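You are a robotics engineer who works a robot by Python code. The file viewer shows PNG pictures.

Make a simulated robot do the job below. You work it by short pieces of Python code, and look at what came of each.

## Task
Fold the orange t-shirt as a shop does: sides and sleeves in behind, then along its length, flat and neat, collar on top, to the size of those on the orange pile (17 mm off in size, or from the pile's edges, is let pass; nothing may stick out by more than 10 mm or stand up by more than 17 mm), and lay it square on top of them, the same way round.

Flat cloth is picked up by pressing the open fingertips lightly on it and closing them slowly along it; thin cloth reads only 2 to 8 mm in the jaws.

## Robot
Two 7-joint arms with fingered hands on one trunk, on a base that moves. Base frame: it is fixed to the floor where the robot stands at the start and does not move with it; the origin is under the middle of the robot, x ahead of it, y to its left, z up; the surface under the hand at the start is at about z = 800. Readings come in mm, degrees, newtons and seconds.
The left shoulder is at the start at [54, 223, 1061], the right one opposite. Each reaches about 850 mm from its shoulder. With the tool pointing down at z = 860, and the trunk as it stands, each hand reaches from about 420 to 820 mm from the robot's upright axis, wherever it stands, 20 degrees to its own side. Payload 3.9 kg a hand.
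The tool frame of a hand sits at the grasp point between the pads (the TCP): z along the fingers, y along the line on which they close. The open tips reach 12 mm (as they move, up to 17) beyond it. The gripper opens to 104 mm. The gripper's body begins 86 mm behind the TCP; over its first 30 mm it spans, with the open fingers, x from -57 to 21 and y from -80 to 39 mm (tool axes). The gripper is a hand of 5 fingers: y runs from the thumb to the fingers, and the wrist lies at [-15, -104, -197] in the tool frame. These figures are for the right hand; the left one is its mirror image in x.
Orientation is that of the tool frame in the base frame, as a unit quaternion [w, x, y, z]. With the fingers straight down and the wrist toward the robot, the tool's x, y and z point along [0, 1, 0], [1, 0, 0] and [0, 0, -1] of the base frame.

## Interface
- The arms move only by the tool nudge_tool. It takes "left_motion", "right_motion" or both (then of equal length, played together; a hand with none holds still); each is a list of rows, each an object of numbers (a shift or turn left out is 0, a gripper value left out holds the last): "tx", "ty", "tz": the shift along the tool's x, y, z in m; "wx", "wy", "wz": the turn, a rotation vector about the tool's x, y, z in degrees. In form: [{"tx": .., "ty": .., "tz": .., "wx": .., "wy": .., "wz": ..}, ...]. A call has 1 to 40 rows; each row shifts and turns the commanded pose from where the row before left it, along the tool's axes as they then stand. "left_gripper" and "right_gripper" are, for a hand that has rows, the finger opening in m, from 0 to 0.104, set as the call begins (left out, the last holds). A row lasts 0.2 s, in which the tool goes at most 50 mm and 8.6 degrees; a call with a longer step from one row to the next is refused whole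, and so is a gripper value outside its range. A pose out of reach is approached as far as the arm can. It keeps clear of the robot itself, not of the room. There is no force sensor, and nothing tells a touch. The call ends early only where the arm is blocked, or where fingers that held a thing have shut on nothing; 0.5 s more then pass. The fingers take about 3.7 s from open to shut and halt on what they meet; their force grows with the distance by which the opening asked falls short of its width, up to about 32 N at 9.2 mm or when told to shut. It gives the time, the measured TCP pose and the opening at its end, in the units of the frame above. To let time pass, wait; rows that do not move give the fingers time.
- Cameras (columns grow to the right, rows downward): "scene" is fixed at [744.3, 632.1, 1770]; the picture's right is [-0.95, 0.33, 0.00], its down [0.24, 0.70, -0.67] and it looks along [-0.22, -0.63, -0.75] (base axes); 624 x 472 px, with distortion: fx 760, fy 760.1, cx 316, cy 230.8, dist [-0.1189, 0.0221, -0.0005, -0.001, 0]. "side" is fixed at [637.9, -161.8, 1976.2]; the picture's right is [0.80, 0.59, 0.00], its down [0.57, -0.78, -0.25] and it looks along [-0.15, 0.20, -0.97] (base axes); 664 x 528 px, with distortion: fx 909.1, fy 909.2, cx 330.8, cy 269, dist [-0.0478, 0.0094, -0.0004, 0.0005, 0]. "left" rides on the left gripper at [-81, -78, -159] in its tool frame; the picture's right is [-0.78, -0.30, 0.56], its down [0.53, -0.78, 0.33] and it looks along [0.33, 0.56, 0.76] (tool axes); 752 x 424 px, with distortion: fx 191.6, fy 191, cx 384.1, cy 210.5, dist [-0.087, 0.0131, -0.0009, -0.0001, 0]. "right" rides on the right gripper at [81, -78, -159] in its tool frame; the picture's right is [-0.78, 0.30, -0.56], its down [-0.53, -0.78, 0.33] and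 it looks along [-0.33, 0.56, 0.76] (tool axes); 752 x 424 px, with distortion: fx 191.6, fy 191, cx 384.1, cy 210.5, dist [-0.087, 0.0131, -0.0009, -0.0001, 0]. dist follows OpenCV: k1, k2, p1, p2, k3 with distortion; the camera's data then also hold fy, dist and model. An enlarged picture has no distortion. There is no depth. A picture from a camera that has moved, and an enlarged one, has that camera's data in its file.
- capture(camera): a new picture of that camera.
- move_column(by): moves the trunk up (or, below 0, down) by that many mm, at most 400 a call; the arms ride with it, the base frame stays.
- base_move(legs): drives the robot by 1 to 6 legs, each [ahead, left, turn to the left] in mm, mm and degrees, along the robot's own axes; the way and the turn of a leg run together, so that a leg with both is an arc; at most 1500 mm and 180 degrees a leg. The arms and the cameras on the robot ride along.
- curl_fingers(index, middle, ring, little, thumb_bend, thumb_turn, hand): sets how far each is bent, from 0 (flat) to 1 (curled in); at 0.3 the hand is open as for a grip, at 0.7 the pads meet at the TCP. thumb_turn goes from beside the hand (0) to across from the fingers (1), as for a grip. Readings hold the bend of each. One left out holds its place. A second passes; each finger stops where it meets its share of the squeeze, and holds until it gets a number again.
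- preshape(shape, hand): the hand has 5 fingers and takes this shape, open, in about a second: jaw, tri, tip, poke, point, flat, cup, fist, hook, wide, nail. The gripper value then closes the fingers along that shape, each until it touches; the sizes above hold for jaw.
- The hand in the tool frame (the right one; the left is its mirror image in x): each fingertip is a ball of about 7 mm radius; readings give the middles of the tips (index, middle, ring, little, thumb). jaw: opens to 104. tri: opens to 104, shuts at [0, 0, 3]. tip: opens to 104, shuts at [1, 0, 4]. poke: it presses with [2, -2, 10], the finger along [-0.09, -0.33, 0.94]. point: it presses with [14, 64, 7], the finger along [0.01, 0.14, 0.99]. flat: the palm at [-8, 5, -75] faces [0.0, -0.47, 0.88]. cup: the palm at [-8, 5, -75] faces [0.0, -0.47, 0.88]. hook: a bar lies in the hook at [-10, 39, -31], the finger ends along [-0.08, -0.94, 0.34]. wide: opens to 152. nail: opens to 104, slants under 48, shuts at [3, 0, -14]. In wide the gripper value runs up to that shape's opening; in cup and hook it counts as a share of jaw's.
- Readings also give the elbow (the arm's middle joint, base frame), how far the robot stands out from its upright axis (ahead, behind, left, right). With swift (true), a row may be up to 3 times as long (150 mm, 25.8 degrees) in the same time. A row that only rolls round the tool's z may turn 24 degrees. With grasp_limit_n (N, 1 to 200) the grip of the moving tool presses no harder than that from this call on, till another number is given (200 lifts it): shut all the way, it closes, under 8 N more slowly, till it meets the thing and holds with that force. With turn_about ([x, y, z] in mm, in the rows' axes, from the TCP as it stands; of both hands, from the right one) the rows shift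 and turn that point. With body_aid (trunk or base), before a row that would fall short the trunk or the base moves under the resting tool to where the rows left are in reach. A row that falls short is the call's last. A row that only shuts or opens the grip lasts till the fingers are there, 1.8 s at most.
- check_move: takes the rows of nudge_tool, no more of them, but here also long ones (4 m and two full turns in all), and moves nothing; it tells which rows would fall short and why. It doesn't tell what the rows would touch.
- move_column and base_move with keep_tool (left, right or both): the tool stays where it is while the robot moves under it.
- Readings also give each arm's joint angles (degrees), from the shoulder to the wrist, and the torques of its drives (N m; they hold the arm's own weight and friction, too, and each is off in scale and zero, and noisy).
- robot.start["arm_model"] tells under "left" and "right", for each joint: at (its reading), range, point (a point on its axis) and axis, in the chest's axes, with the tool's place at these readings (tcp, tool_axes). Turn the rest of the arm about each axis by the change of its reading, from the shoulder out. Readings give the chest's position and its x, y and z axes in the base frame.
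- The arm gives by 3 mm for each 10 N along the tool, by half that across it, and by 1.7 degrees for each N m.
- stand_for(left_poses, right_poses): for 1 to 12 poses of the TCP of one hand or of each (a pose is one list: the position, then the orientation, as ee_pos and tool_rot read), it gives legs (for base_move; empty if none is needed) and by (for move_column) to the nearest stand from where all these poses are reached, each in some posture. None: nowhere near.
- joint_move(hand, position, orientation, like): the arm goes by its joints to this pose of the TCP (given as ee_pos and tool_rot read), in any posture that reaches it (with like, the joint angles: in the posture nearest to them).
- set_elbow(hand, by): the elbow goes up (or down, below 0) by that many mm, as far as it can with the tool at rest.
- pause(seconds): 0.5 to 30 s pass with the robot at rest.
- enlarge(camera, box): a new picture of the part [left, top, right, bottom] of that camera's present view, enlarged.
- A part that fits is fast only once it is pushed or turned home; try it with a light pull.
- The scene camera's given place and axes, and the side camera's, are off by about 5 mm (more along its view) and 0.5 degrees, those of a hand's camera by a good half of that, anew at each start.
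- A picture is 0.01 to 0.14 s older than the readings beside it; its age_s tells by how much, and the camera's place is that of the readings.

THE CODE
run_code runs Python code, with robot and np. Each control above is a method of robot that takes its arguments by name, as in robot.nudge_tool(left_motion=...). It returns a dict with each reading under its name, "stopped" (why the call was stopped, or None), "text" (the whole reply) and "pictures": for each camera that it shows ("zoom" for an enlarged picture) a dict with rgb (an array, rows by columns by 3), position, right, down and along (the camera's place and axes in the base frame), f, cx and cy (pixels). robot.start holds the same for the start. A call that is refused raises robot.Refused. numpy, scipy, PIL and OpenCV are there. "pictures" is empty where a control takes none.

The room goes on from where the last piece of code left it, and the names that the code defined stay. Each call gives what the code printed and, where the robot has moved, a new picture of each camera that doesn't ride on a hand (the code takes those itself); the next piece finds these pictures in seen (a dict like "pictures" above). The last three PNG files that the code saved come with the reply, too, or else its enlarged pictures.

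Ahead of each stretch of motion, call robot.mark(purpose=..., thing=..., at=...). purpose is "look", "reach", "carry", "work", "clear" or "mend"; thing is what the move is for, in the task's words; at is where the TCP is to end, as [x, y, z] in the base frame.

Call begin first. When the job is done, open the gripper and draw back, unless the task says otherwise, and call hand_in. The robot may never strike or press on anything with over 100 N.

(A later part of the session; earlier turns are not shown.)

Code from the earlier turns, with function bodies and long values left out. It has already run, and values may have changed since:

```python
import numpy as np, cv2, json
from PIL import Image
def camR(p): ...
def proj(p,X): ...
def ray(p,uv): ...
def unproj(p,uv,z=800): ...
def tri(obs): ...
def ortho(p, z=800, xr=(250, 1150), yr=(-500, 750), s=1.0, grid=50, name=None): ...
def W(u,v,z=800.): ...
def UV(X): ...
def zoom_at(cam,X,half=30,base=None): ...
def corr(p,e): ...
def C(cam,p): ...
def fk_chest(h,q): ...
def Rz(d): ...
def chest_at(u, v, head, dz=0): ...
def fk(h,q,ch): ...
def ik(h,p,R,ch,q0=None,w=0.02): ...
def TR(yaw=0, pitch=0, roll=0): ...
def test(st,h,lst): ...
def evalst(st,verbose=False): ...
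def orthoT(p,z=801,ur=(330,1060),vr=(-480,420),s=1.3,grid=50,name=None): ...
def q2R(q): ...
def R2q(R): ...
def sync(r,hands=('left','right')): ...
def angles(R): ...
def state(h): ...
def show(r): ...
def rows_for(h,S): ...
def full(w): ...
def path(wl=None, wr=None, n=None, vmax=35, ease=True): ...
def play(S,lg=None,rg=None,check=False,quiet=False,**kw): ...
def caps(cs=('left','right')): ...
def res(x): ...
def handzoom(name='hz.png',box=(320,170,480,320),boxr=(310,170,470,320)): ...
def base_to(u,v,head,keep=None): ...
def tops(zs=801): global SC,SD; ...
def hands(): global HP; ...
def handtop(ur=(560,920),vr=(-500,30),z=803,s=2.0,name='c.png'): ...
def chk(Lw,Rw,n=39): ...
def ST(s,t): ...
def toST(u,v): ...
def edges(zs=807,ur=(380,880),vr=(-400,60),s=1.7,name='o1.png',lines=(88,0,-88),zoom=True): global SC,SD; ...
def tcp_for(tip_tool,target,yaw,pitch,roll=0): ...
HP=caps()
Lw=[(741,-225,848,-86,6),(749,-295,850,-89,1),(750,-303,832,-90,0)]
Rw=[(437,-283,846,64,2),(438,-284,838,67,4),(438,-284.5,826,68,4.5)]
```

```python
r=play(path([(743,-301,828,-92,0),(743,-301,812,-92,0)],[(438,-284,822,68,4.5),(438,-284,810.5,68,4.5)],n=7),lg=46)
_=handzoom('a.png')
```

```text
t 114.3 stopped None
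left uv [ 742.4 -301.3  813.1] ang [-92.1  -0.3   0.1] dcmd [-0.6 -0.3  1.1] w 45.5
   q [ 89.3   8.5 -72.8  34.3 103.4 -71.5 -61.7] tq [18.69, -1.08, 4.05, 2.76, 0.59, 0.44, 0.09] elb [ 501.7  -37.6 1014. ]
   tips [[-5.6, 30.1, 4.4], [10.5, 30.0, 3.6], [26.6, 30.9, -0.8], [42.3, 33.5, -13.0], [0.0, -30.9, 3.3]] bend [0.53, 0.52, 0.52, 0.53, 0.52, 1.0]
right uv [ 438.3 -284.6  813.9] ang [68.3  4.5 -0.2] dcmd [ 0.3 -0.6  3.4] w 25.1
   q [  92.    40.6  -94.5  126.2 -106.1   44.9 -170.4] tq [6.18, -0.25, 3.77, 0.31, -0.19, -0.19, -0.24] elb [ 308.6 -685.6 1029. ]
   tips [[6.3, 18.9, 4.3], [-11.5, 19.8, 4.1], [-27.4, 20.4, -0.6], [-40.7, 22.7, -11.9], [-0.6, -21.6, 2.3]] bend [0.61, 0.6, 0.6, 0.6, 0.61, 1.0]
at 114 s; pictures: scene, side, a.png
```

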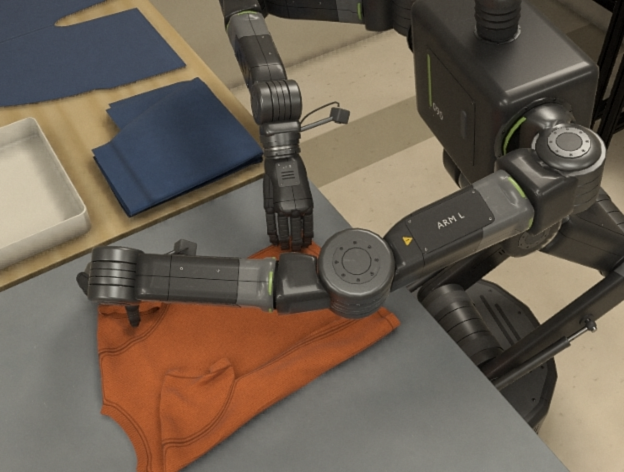

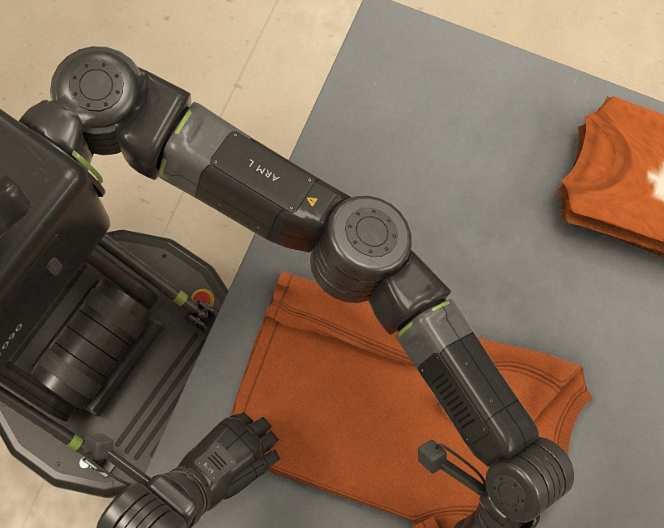

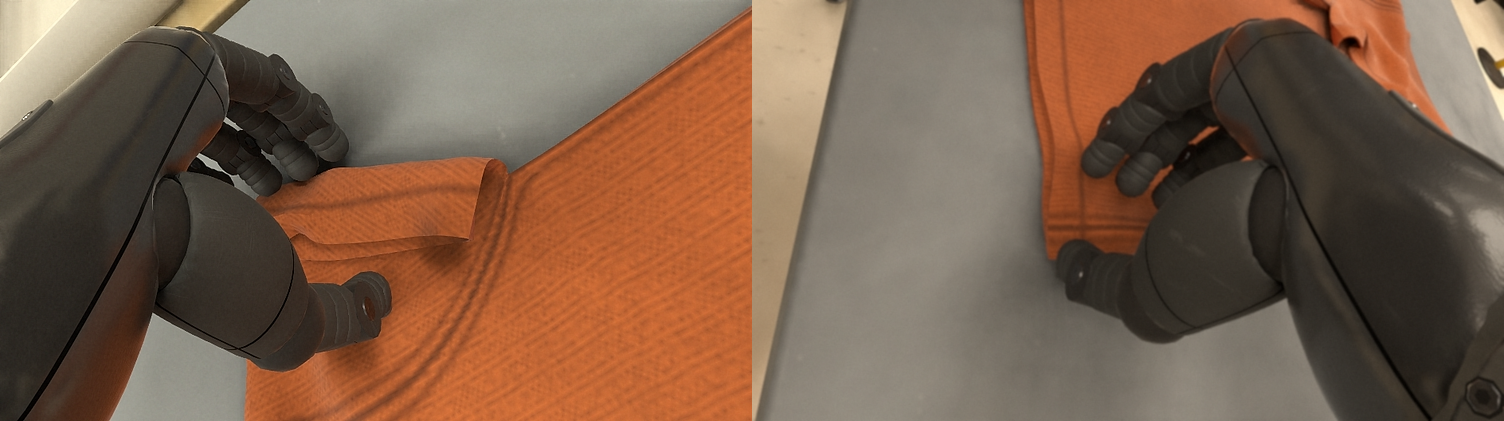

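```python
r=play(path([(743,-301,812,-92,0)],[(438,-284,810.5,68,4.5)],n=9),lg=0,rg=0)
_=handzoom('a.png'); edges()
```

```text
t 118.3 stopped None
left uv [ 742.5 -301.3  813.8] ang [-91.9  -0.3   0.1] dcmd [-0.5 -0.3  1.8] w 0.0
   q [ 89.4   8.4 -72.8  34.1 103.4 -71.6 -61.8] tq [17.26, -1.24, 3.36, 2.67, 0.37, 0.36, 0.11] elb [ 501.5  -38.5 1014. ]
   tips [[-6.8, 3.9, 4.8], [12.5, 1.8, 4.2], [27.2, 0.8, 0.8], [42.1, 1.2, -12.1], [1.3, -7.7, 2.7]] bend [0.68, 0.71, 0.72, 0.72, 0.71, 1.0]
right uv [ 438.6 -284.5  813.5] ang [68.3  4.7 -0.5] dcmd [ 0.6 -0.5  3. ] w 0.0
   q [  91.8   40.7  -94.5  126.3 -106.5   44.6 -170.4] tq [6.31, 0.16, 3.87, 0.91, -0.13, -0.21, -0.06] elb [ 308.4 -686.6 1028. ]
   tips [[6.3, -1.3, 3.2], [-11.8, 5.0, 5.0], [-28.1, -0.5, -0.4], [-43.3, 0.9, -12.2], [-2.3, -4.4, 3.4]] bend [0.71, 0.7, 0.72, 0.72, 0.7, 1.0]
at 121 s; pictures: scene, side, a.png, o1.png
```

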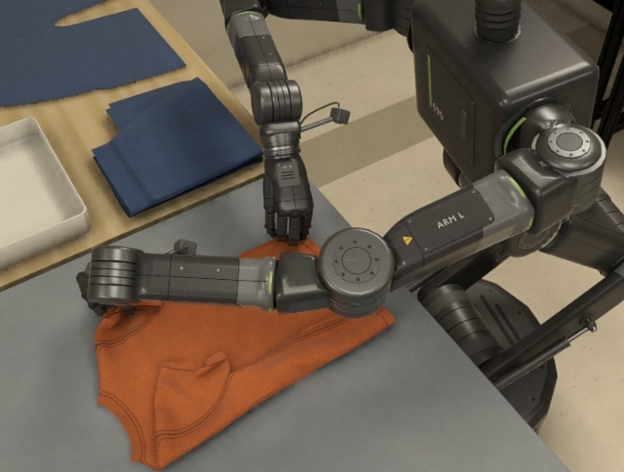

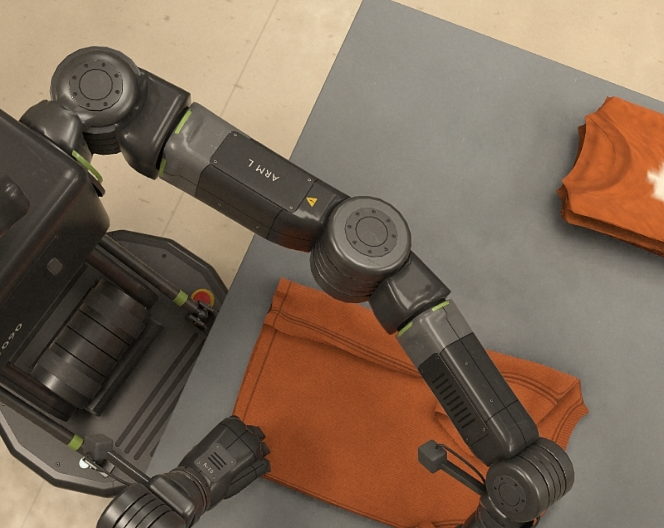

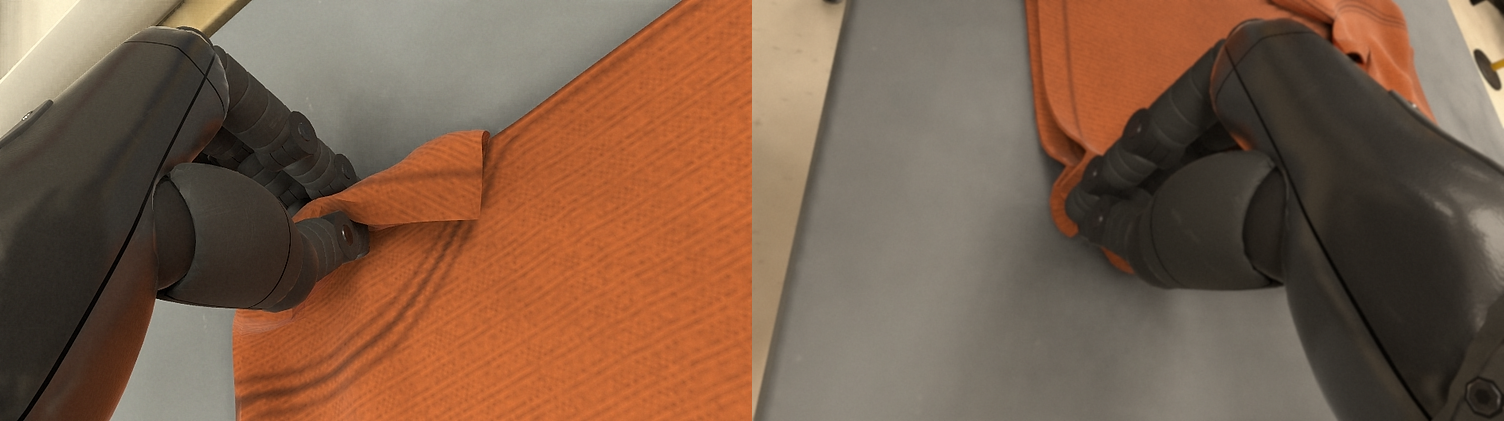

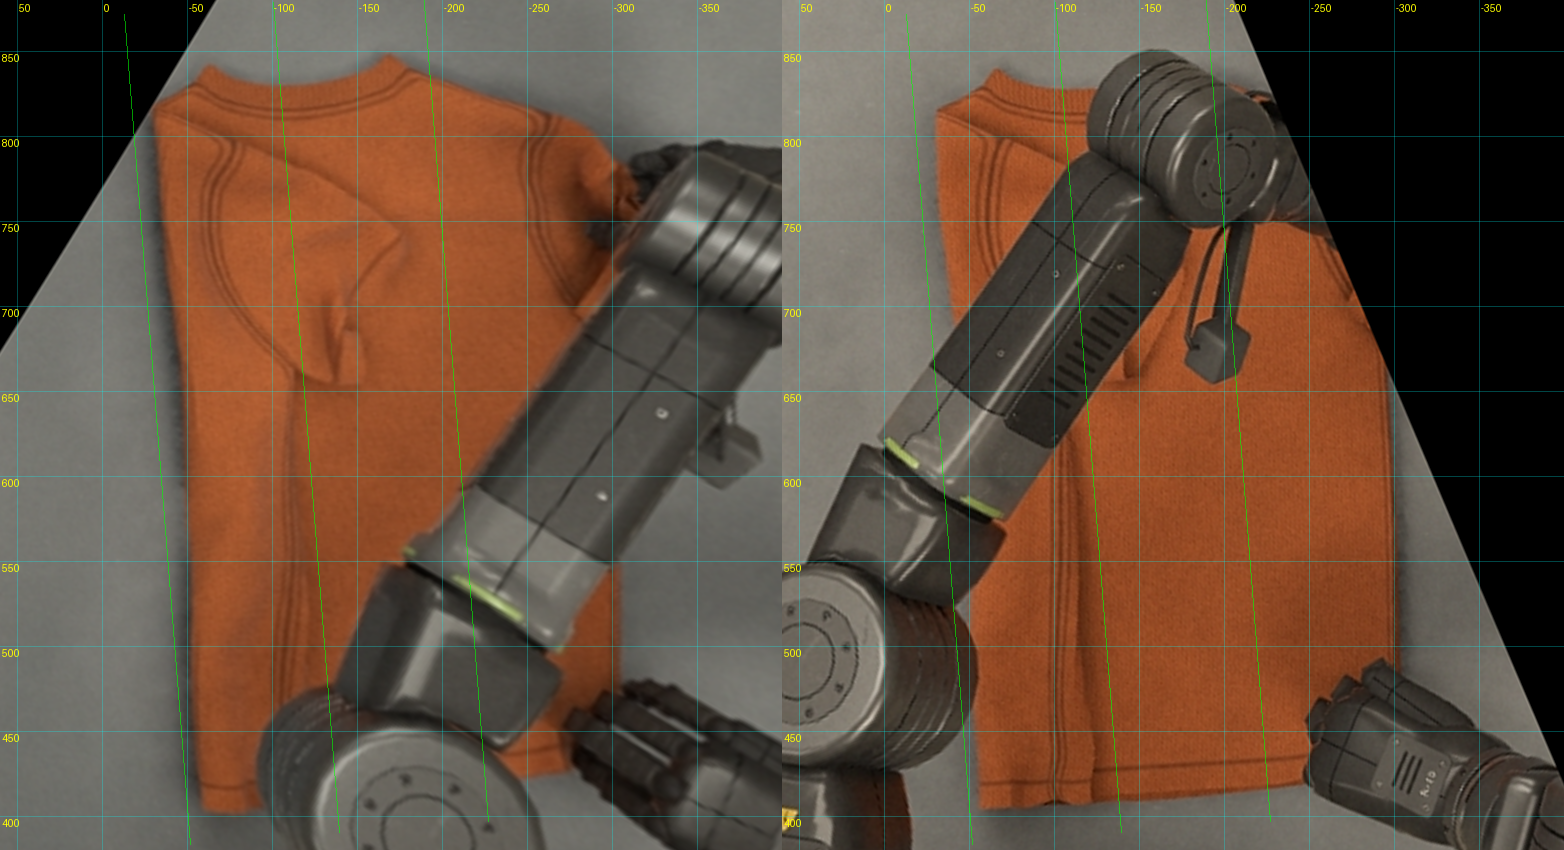

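```python
robot.mark(purpose='work',thing='orange t-shirt, fold right side and sleeve in',at=W(728,-105,826).round().tolist())
r=play(path([(743,-301,845,-92,2)],[(438,-283,832,68,3)],n=5))
_=handzoom('a.png',boxr=(320,200,420,290)); edges()
```

```text
t 122.9 stopped None
left uv [ 742.8 -300.8  844.6] ang [-92.1   1.7   0.1] dcmd [-0.2  0.2 -0.4] w 0.0
   q [ 92.   10.5 -73.8  37.3 106.8 -72.1 -60. ] tq [19.83, -1.55, 4.58, 2.67, 0.69, 0.43, 0.1] elb [ 504.4  -25.9 1028. ]
   tips [[-6.8, 3.9, 4.8], [12.5, 1.8, 4.2], [27.2, 0.8, 0.8], [42.1, 1.2, -12.1], [-0.2, -7.6, 3.2]] bend [0.68, 0.71, 0.72, 0.72, 0.71, 1.0]
right uv [ 438.3 -283.7  831.4] ang [68.3  3.1  0. ] dcmd [ 0.3 -0.7 -0.6] w 0.0
   q [  95.7   39.7  -94.3  126.5 -102.6   46.8 -169.5] tq [8.08, -0.21, 6.59, 0.88, -0.18, -0.74, -0.01] elb [ 314.4 -682.8 1045. ]
   tips [[6.2, -2.1, 2.4], [-12.8, 6.6, 7.0], [-28.1, -0.5, -0.4], [-43.3, 0.9, -12.2], [-3.1, 3.9, 0.5]] bend [0.72, 0.67, 0.72, 0.72, 0.7, 1.0]
at 123 s; pictures: scene, side, a.png, o1.png
```

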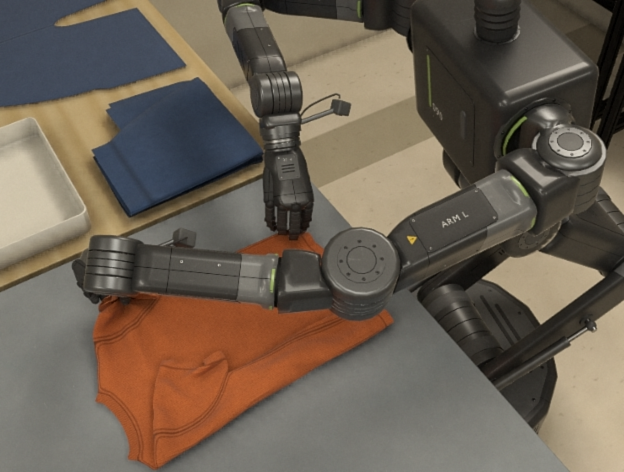

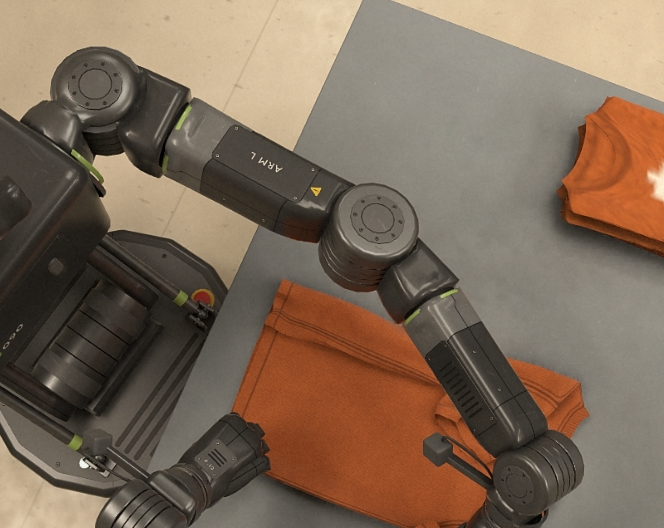

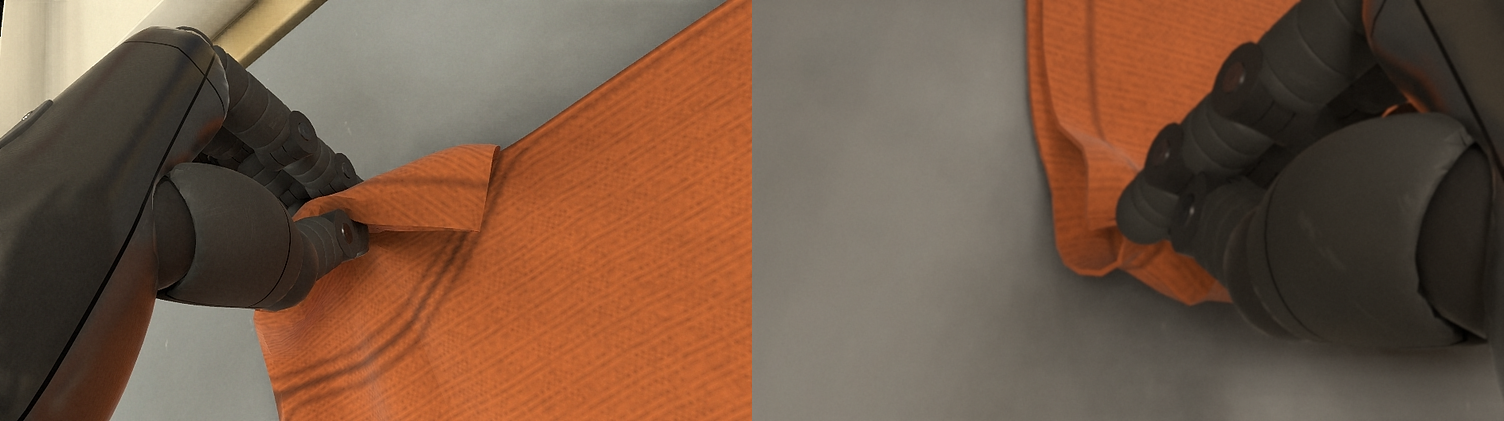

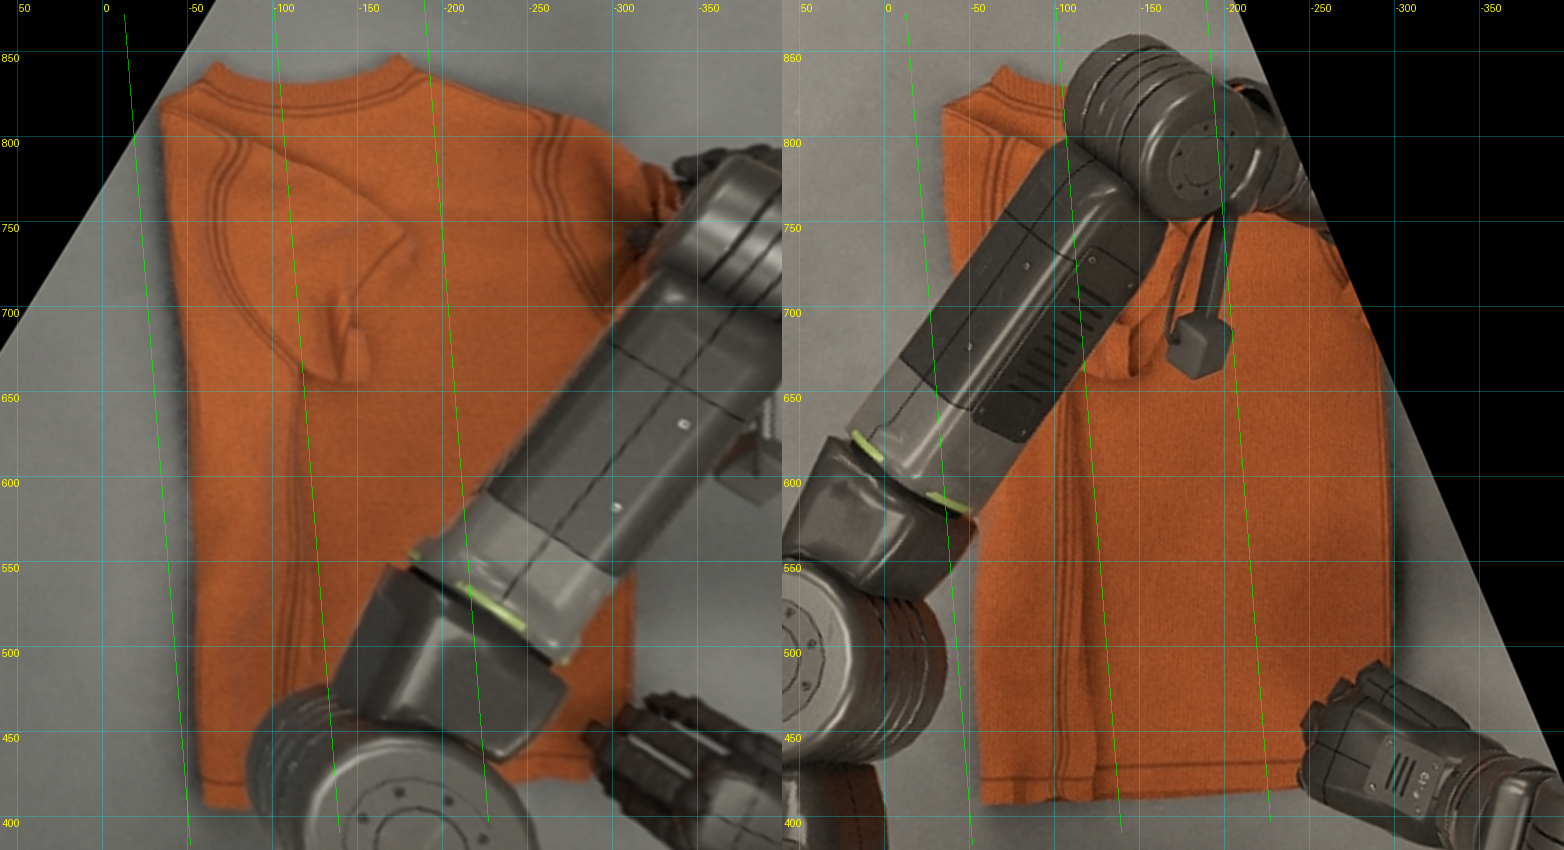

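```python
AX=dict(o=np.array([410.,-146.]),a=np.radians(3.35))
sl,tl=toST(*state('left')[:2]); sr,tr=toST(*state('right')[:2]); print(sl,tl,sr,tr)
Lw=[];Rw=[]
for th in (35,65,95,125,155,180):
    c_,s_=np.cos(np.radians(th)),np.sin(np.radians(th)); k=th/180
    Lw.append((*ST(sl+1,(tl+2)/2+(tl-2)/2*c_),845-9*k+62*s_,-92+7*k,2+13*k))
    Rw.append((*ST(sr-2*k,(tr-49)/2+(tr+49)/2*c_),832-4*k+28*s_,68+7*k,3-15*k))
print(np.array(Lw),np.array(Rw))
S=path(Lw,Rw,vmax=17)
if chk(Lw,Rw):
    r=play(S); edges(); _=handzoom()
```

```text
323.373510905537 -174.1940654690238 19.946528181919888 -138.40208095793892
[[ 743.1 -285.   878.8  -90.6    4.5]
 [ 741.  -250.2  897.9  -89.5    6.7]
 [ 738.4 -205.3  902.   -88.3    8.9]
 [ 735.9 -162.6  889.5  -87.1   11. ]
 [ 734.2 -133.3  863.5  -86.    13.2]
 [ 733.7 -125.   836.   -85.    15. ]] [[ 437.1 -275.   847.3   69.4    0.1]
 [ 435.8 -257.3  855.9   70.5   -2.4]
 [ 434.1 -234.5  857.8   71.7   -4.9]
 [ 432.5 -212.9  852.2   72.9   -7.4]
 [ 431.3 -198.   840.4   74.    -9.9]
 [ 430.8 -193.9  828.    75.   -12. ]]
every row is in reach
t 127.5 stopped None
left uv [ 733.6 -125.1  836. ] ang [-85.   14.7  -0. ] dcmd [-0.1 -0.1  0. ] w 0.0
   q [ 79.6  42.1 -64.1  63.1 116.8 -67.8 -64.5] tq [16.38, 1.1, 6.15, 2.46, 0.7, 0.44, 0.15] elb [457.7 151.5 985. ]
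   tips [[-6.8, 3.9, 4.8], [12.5, 1.8, 4.2], [27.2, 0.8, 0.8], [42.1, 1.2, -12.1], [0.9, -8.8, 3.3]] bend [0.68, 0.71, 0.72, 0.72, 0.71, 1.0]
right uv [ 431.  -194.1  826.6] ang [ 75.2 -12.1  -0.1] dcmd [ 0.2 -0.3 -1.4] w 0.0
   q [ 101.2   13.2  -95.6  113.   -96.6   60.1 -164.7] tq [8.56, 0.29, 6.64, 0.04, -0.08, -0.46, 0.0] elb [ 399.2 -557.9 1072. ]
   tips [[6.2, -2.1, 2.4], [-12.8, 6.6, 7.0], [-28.1, -0.5, -0.4], [-43.3, 0.9, -12.2], [-3.1, 3.9, 0.5]] bend [0.72, 0.67, 0.72, 0.72, 0.7, 1.0]
at 127 s; pictures: scene, side, o1.png, hz.png
```

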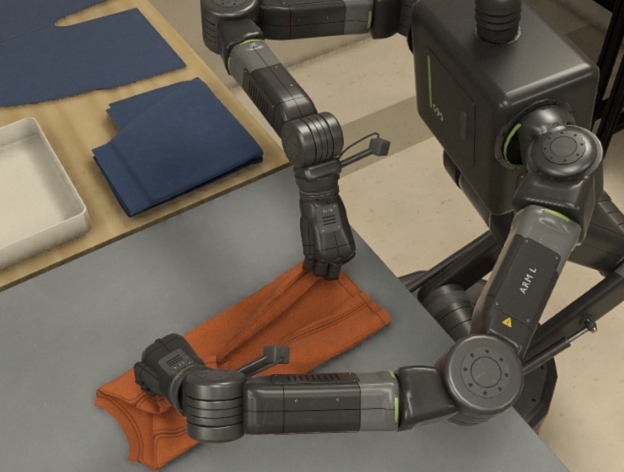

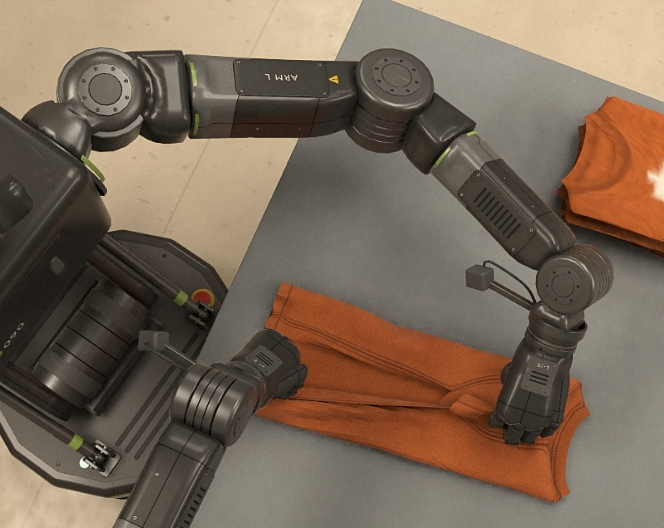

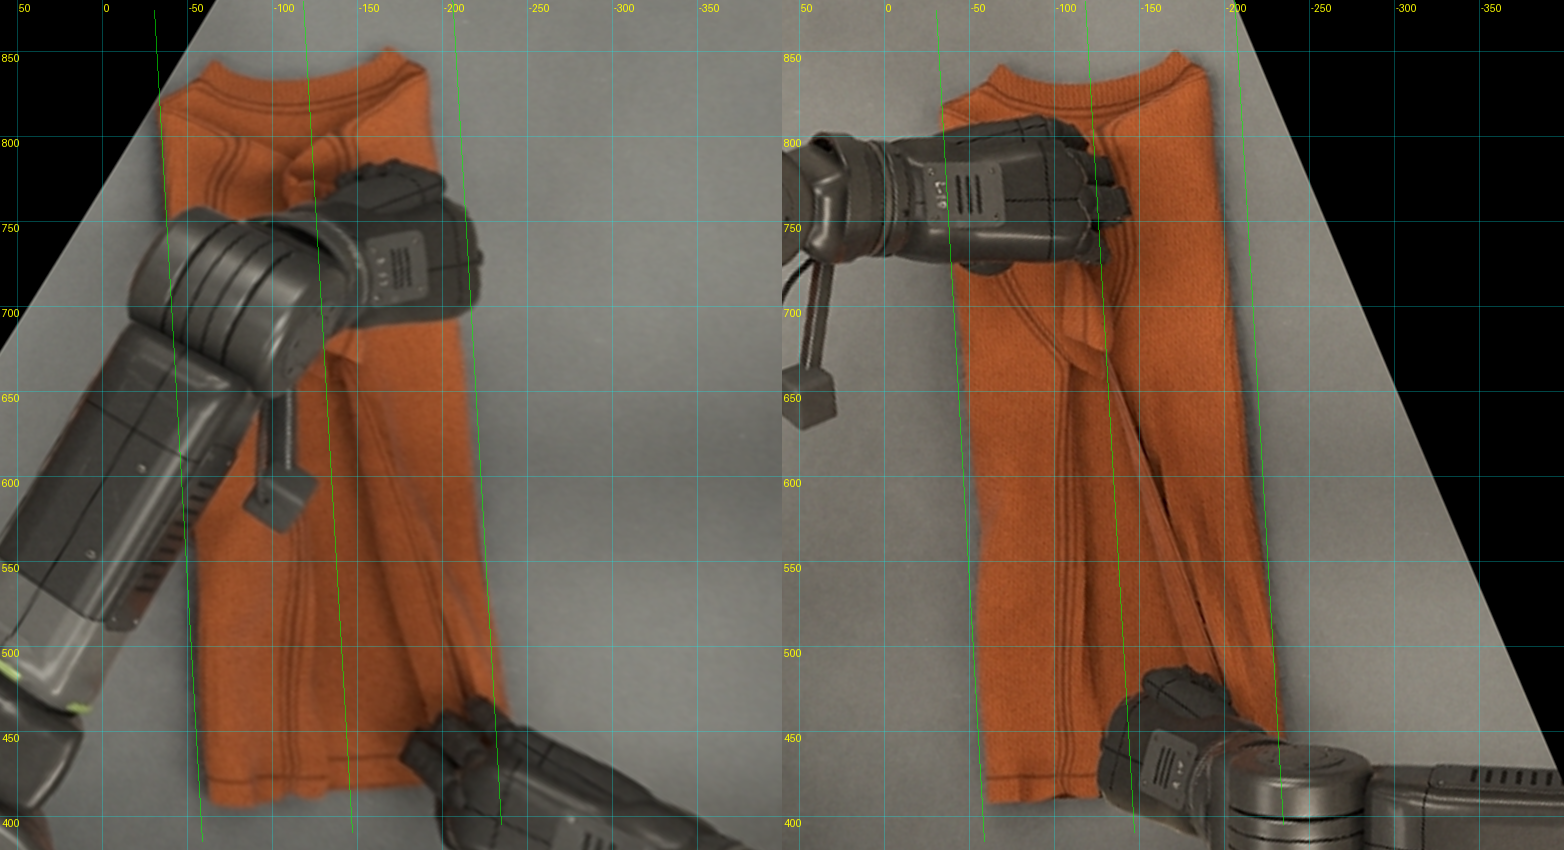

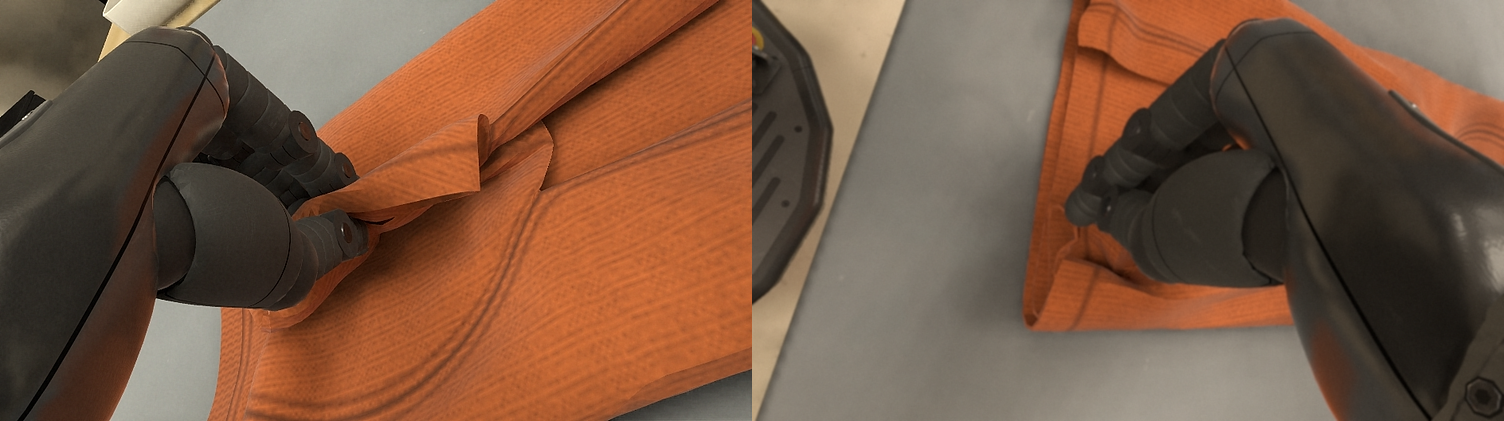

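```python
a=robot.enlarge(camera='left',box=[360,130,660,300])['pictures']['zoom']; Image.fromarray(a['rgb']).resize((1504,842),Image.LANCZOS).save('a.png')
b=robot.enlarge(camera='right',box=[320,170,440,330])['pictures']['zoom']; Image.fromarray(b['rgb']).resize((1504,842),Image.LANCZOS).save('b.png')
c=robot.enlarge(camera='scene',box=[190,240,400,390])['pictures']['zoom']; Image.fromarray(c['rgb']).resize((1248,942),Image.LANCZOS).save('c.png')
```

```text
at 127 s; pictures: a.png, b.png, c.png
```

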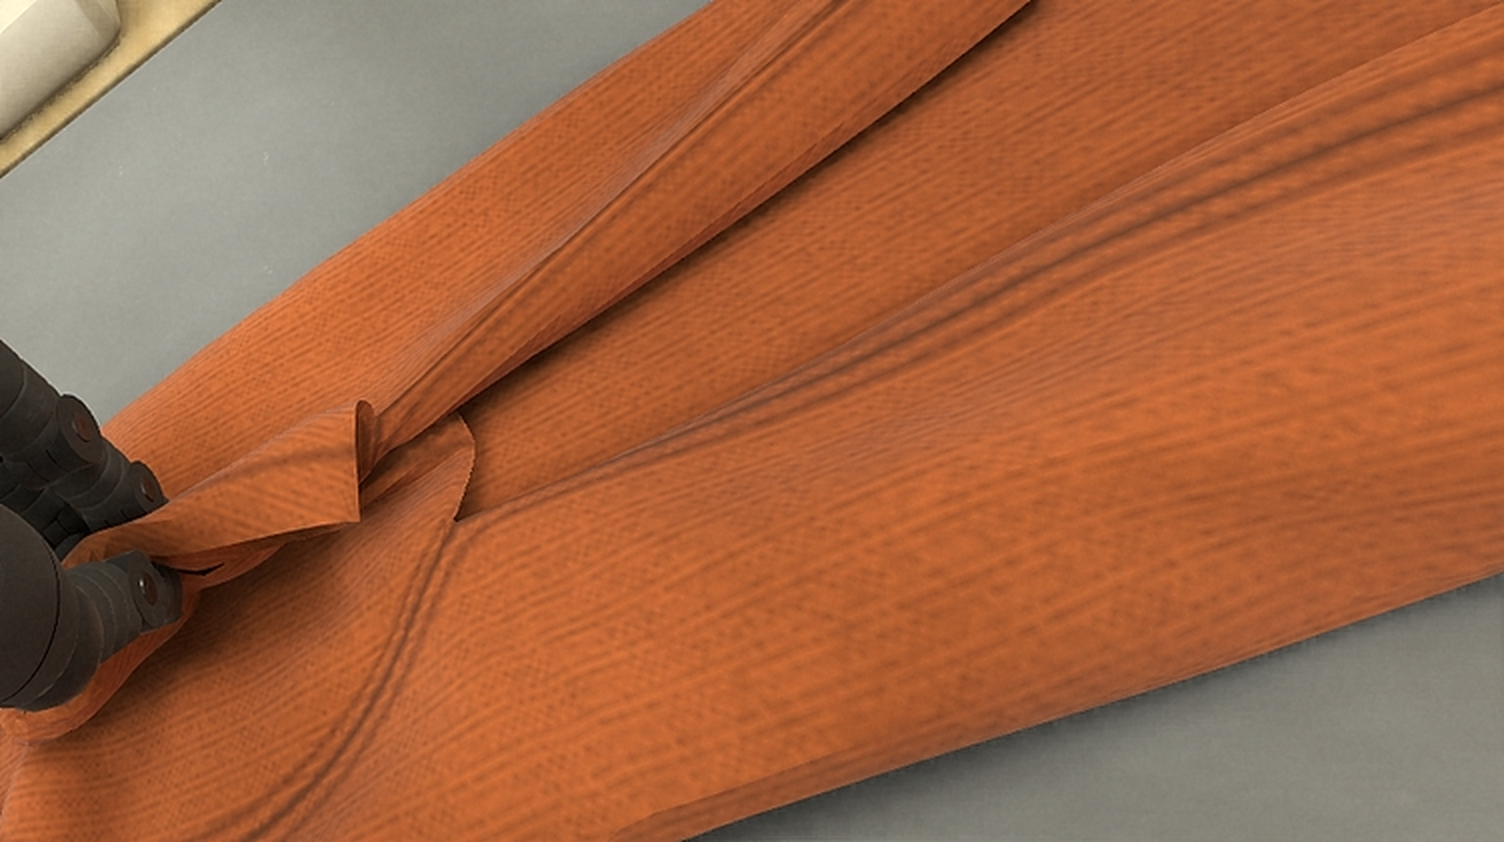

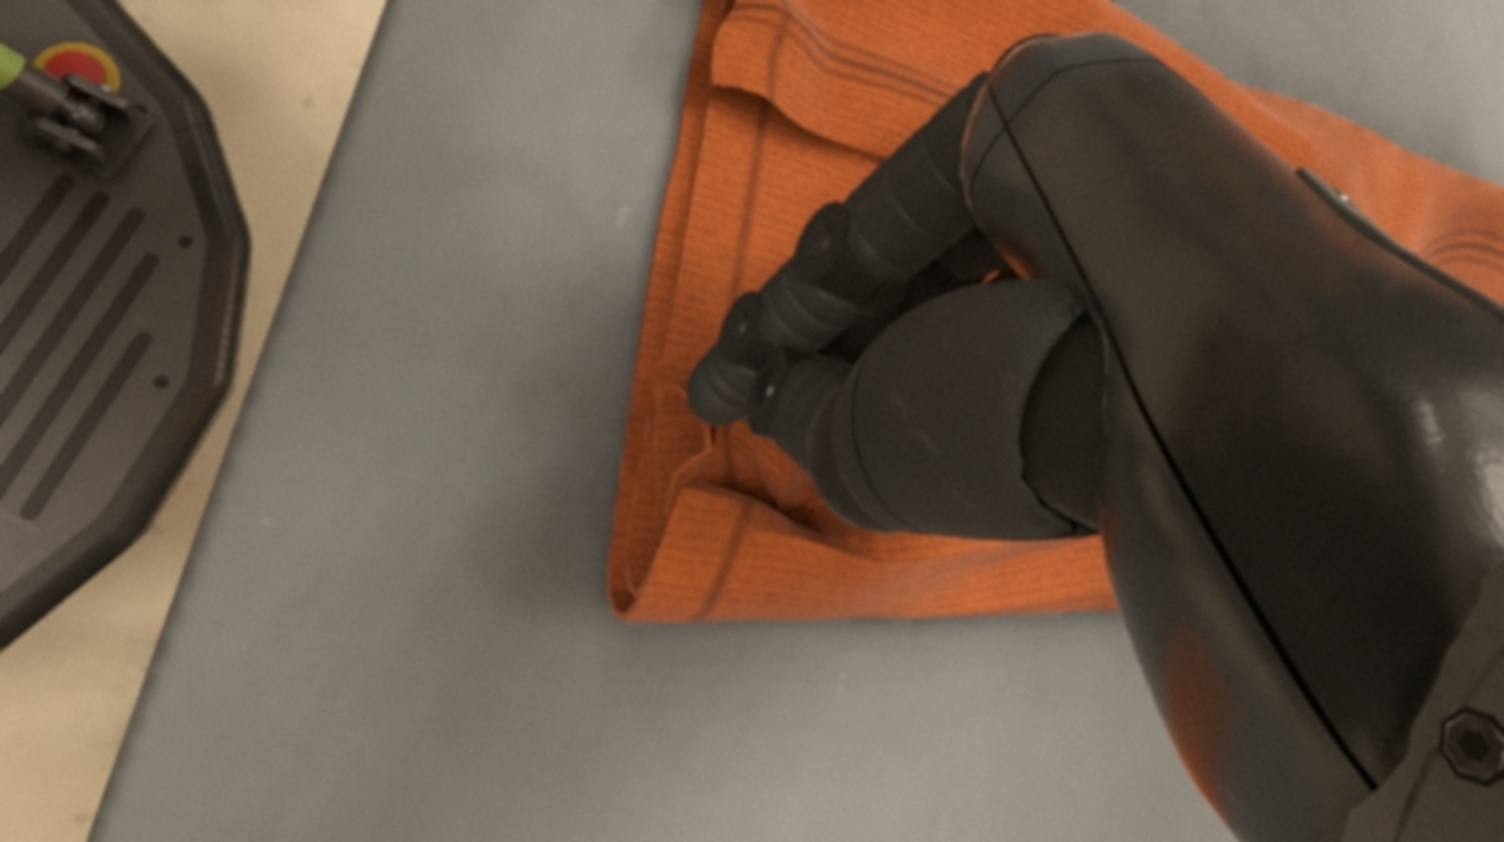

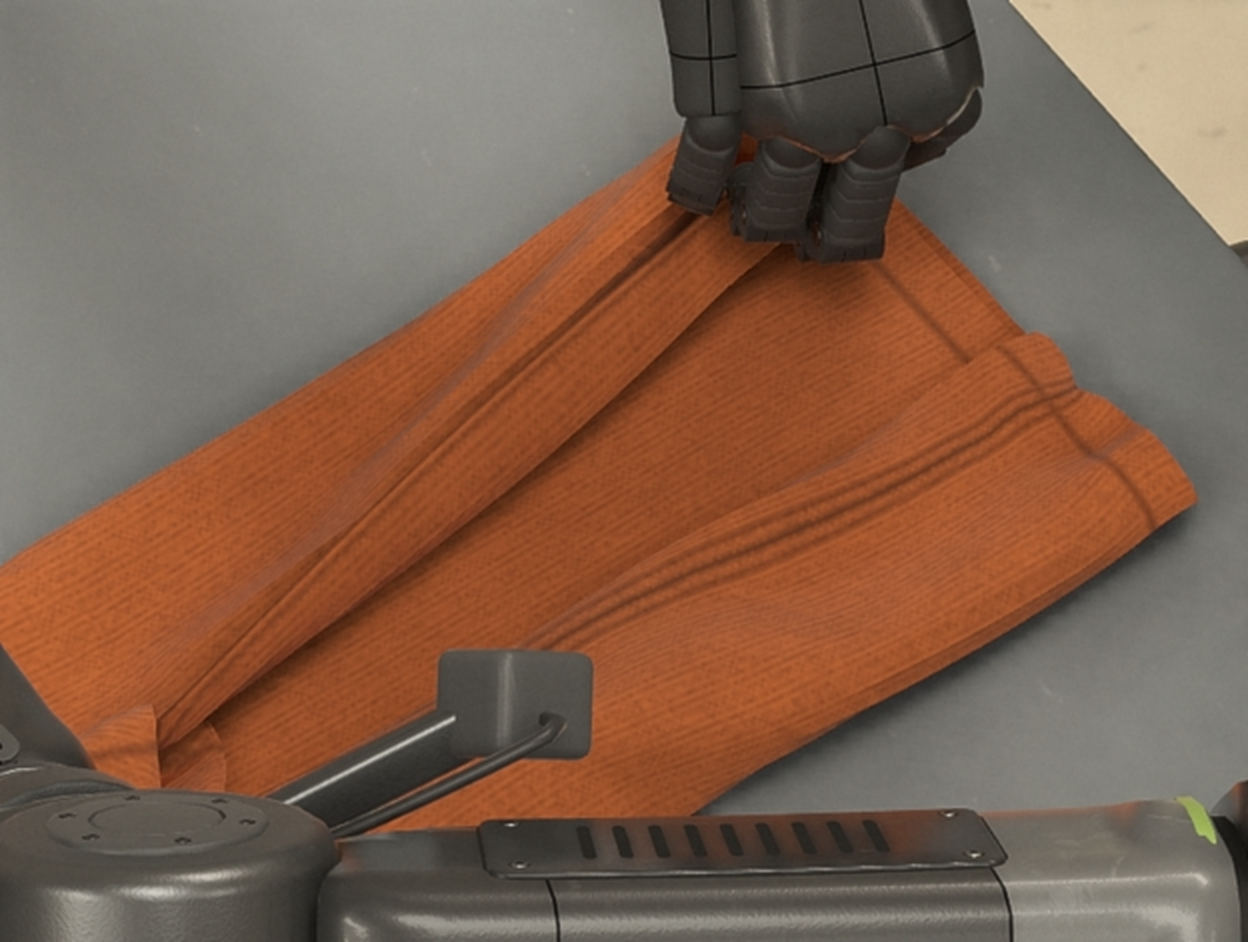

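```python
Lw=[(*ST(sl+1,-14),846,-85,14),(*ST(sl+1,-30),838,-85,14)]
Rw=[(*ST(sr-3,-39),828,75,-12),(*ST(sr-4,-28),826,75,-12)]
r=play(path(Lw,Rw,n=8)); edges(); _=handzoom()
```

```text
t 129.5 stopped None
left uv [ 735.4 -157.3  838.1] ang [-85.   13.9  -0.3] dcmd [-0.2 -0.3  0.1] w 0.0
   q [ 80.7  38.4 -64.8  62.6 114.1 -66.5 -61.1] tq [16.25, 0.59, 6.5, 3.43, 0.7, 0.65, 0.15] elb [467.4 131.7 986. ]
   tips [[-6.8, 3.9, 4.8], [12.5, 1.8, 4.2], [27.2, 0.8, 0.8], [42.1, 1.2, -12.1], [0.9, -8.8, 3.3]] bend [0.68, 0.71, 0.72, 0.72, 0.71, 1.0]
right uv [ 427.6 -173.6  825. ] ang [ 75.2 -12.1  -0.1] dcmd [-0.  -0.6 -1. ] w 0.0
   q [ 101.     9.5  -95.6  111.3  -97.5   60.3 -162.4] tq [8.96, -0.06, 6.99, 0.06, -0.15, -0.52, -0.03] elb [ 405.7 -538.9 1071. ]
   tips [[6.2, -2.1, 2.4], [-12.8, 6.6, 7.0], [-28.1, -0.5, -0.4], [-43.3, 0.9, -12.2], [-3.1, 3.9, 0.5]] bend [0.72, 0.67, 0.72, 0.72, 0.7, 1.0]
at 130 s; pictures: scene, side, o1.png, hz.png
```

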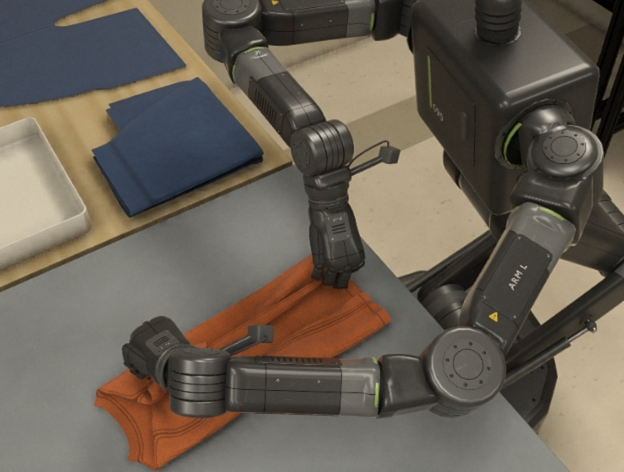

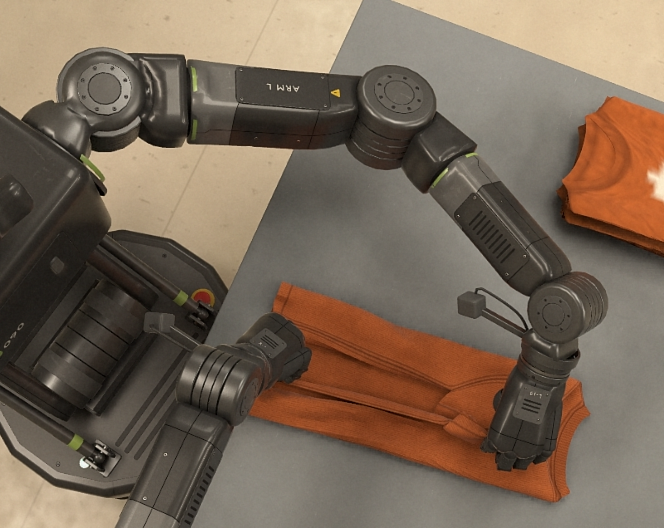

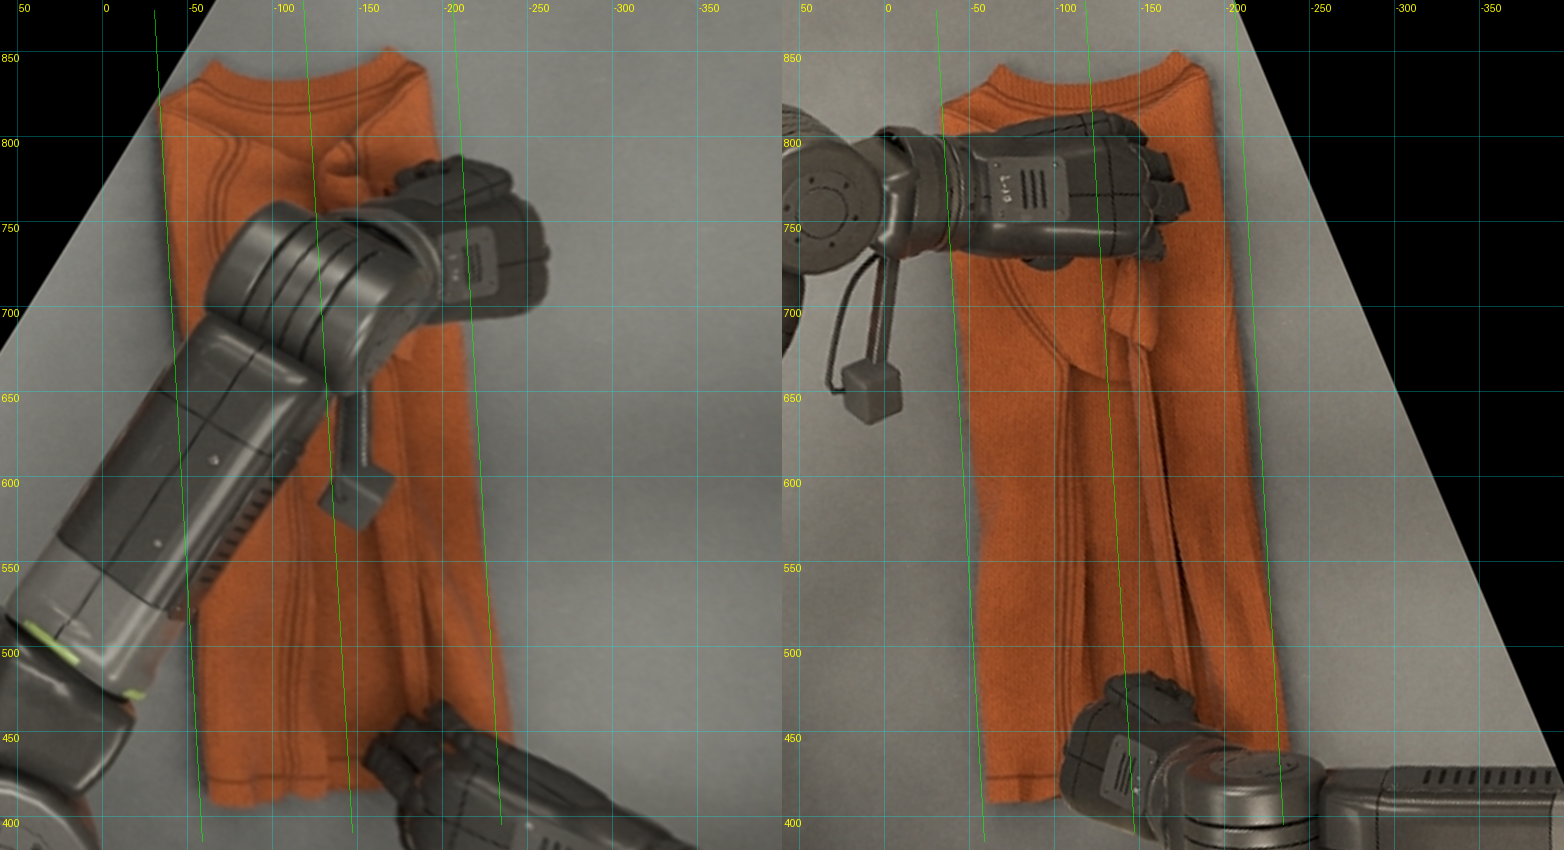

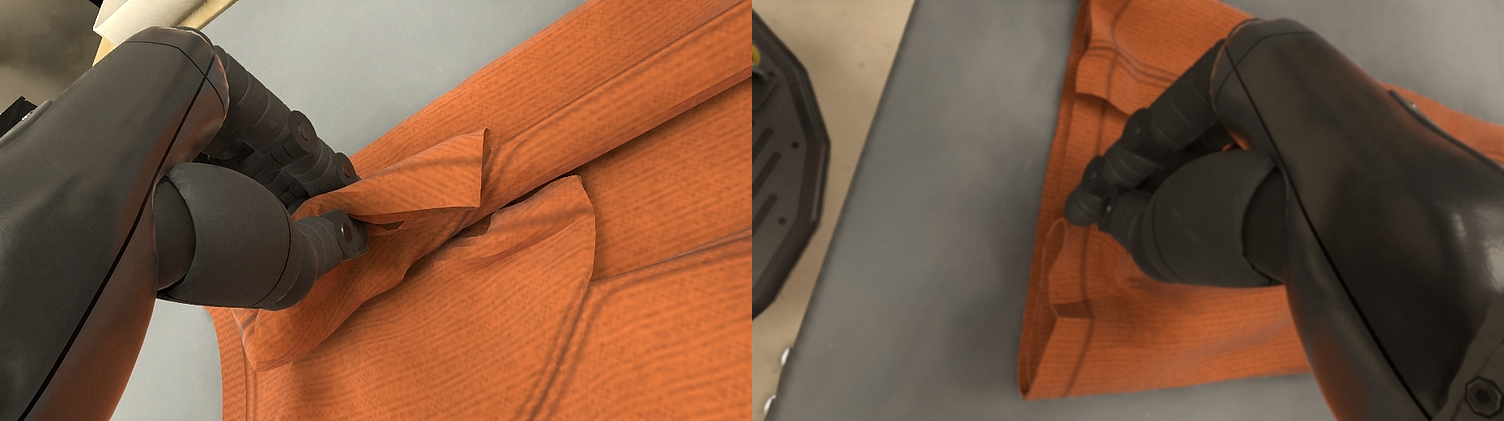

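```python
robot.mark(purpose='mend',thing='orange t-shirt, right fold too far in',at=W(*ST(sl+1,-34),834).round().tolist())
Lw=[(*ST(sl+1,-70),868,-87,10),(*ST(sl,-122),878,-90,5)]
Rw=[(*ST(sr-4,-30),829,75,-12),(*ST(sr-3,-34),832,75,-12)]
r=play(path(Lw,Rw,vmax=18)); edges(); _=handzoom()
```

```text
t 131.9 stopped None
left uv [ 740.3 -249.9  877.4] ang [-90.1   4.8   0.3] dcmd [ 0.4 -1.  -0.6] w 0.0
   q [ 91.9  22.  -71.2  50.8 108.  -72.5 -55.3] tq [18.04, -0.2, 5.79, 2.63, 0.56, 0.74, 0.14] elb [ 502.3   39.3 1029. ]
   tips [[-6.8, 3.9, 4.8], [12.5, 1.8, 4.2], [27.2, 0.8, 0.8], [42.1, 1.2, -12.1], [1.6, -6.9, 2.9]] bend [0.68, 0.71, 0.72, 0.72, 0.71, 1.0]
right uv [ 429.4 -180.2  830.9] ang [ 75.2 -12.1  -0.1] dcmd [ 0.5 -1.3 -1.1] w 0.0
   q [ 101.6   10.6  -95.   111.8  -96.5   60.7 -163.2] tq [8.92, 0.0, 6.68, 0.76, -0.12, -0.56, 0.07] elb [ 404.3 -544.7 1074. ]
   tips [[6.2, -2.1, 2.4], [-12.8, 6.6, 7.0], [-27.1, -1.1, 0.5], [-43.3, 0.9, -12.2], [-3.1, 3.9, 0.5]] bend [0.72, 0.67, 0.72, 0.72, 0.7, 1.0]
at 132 s; pictures: scene, side, o1.png, hz.png
```

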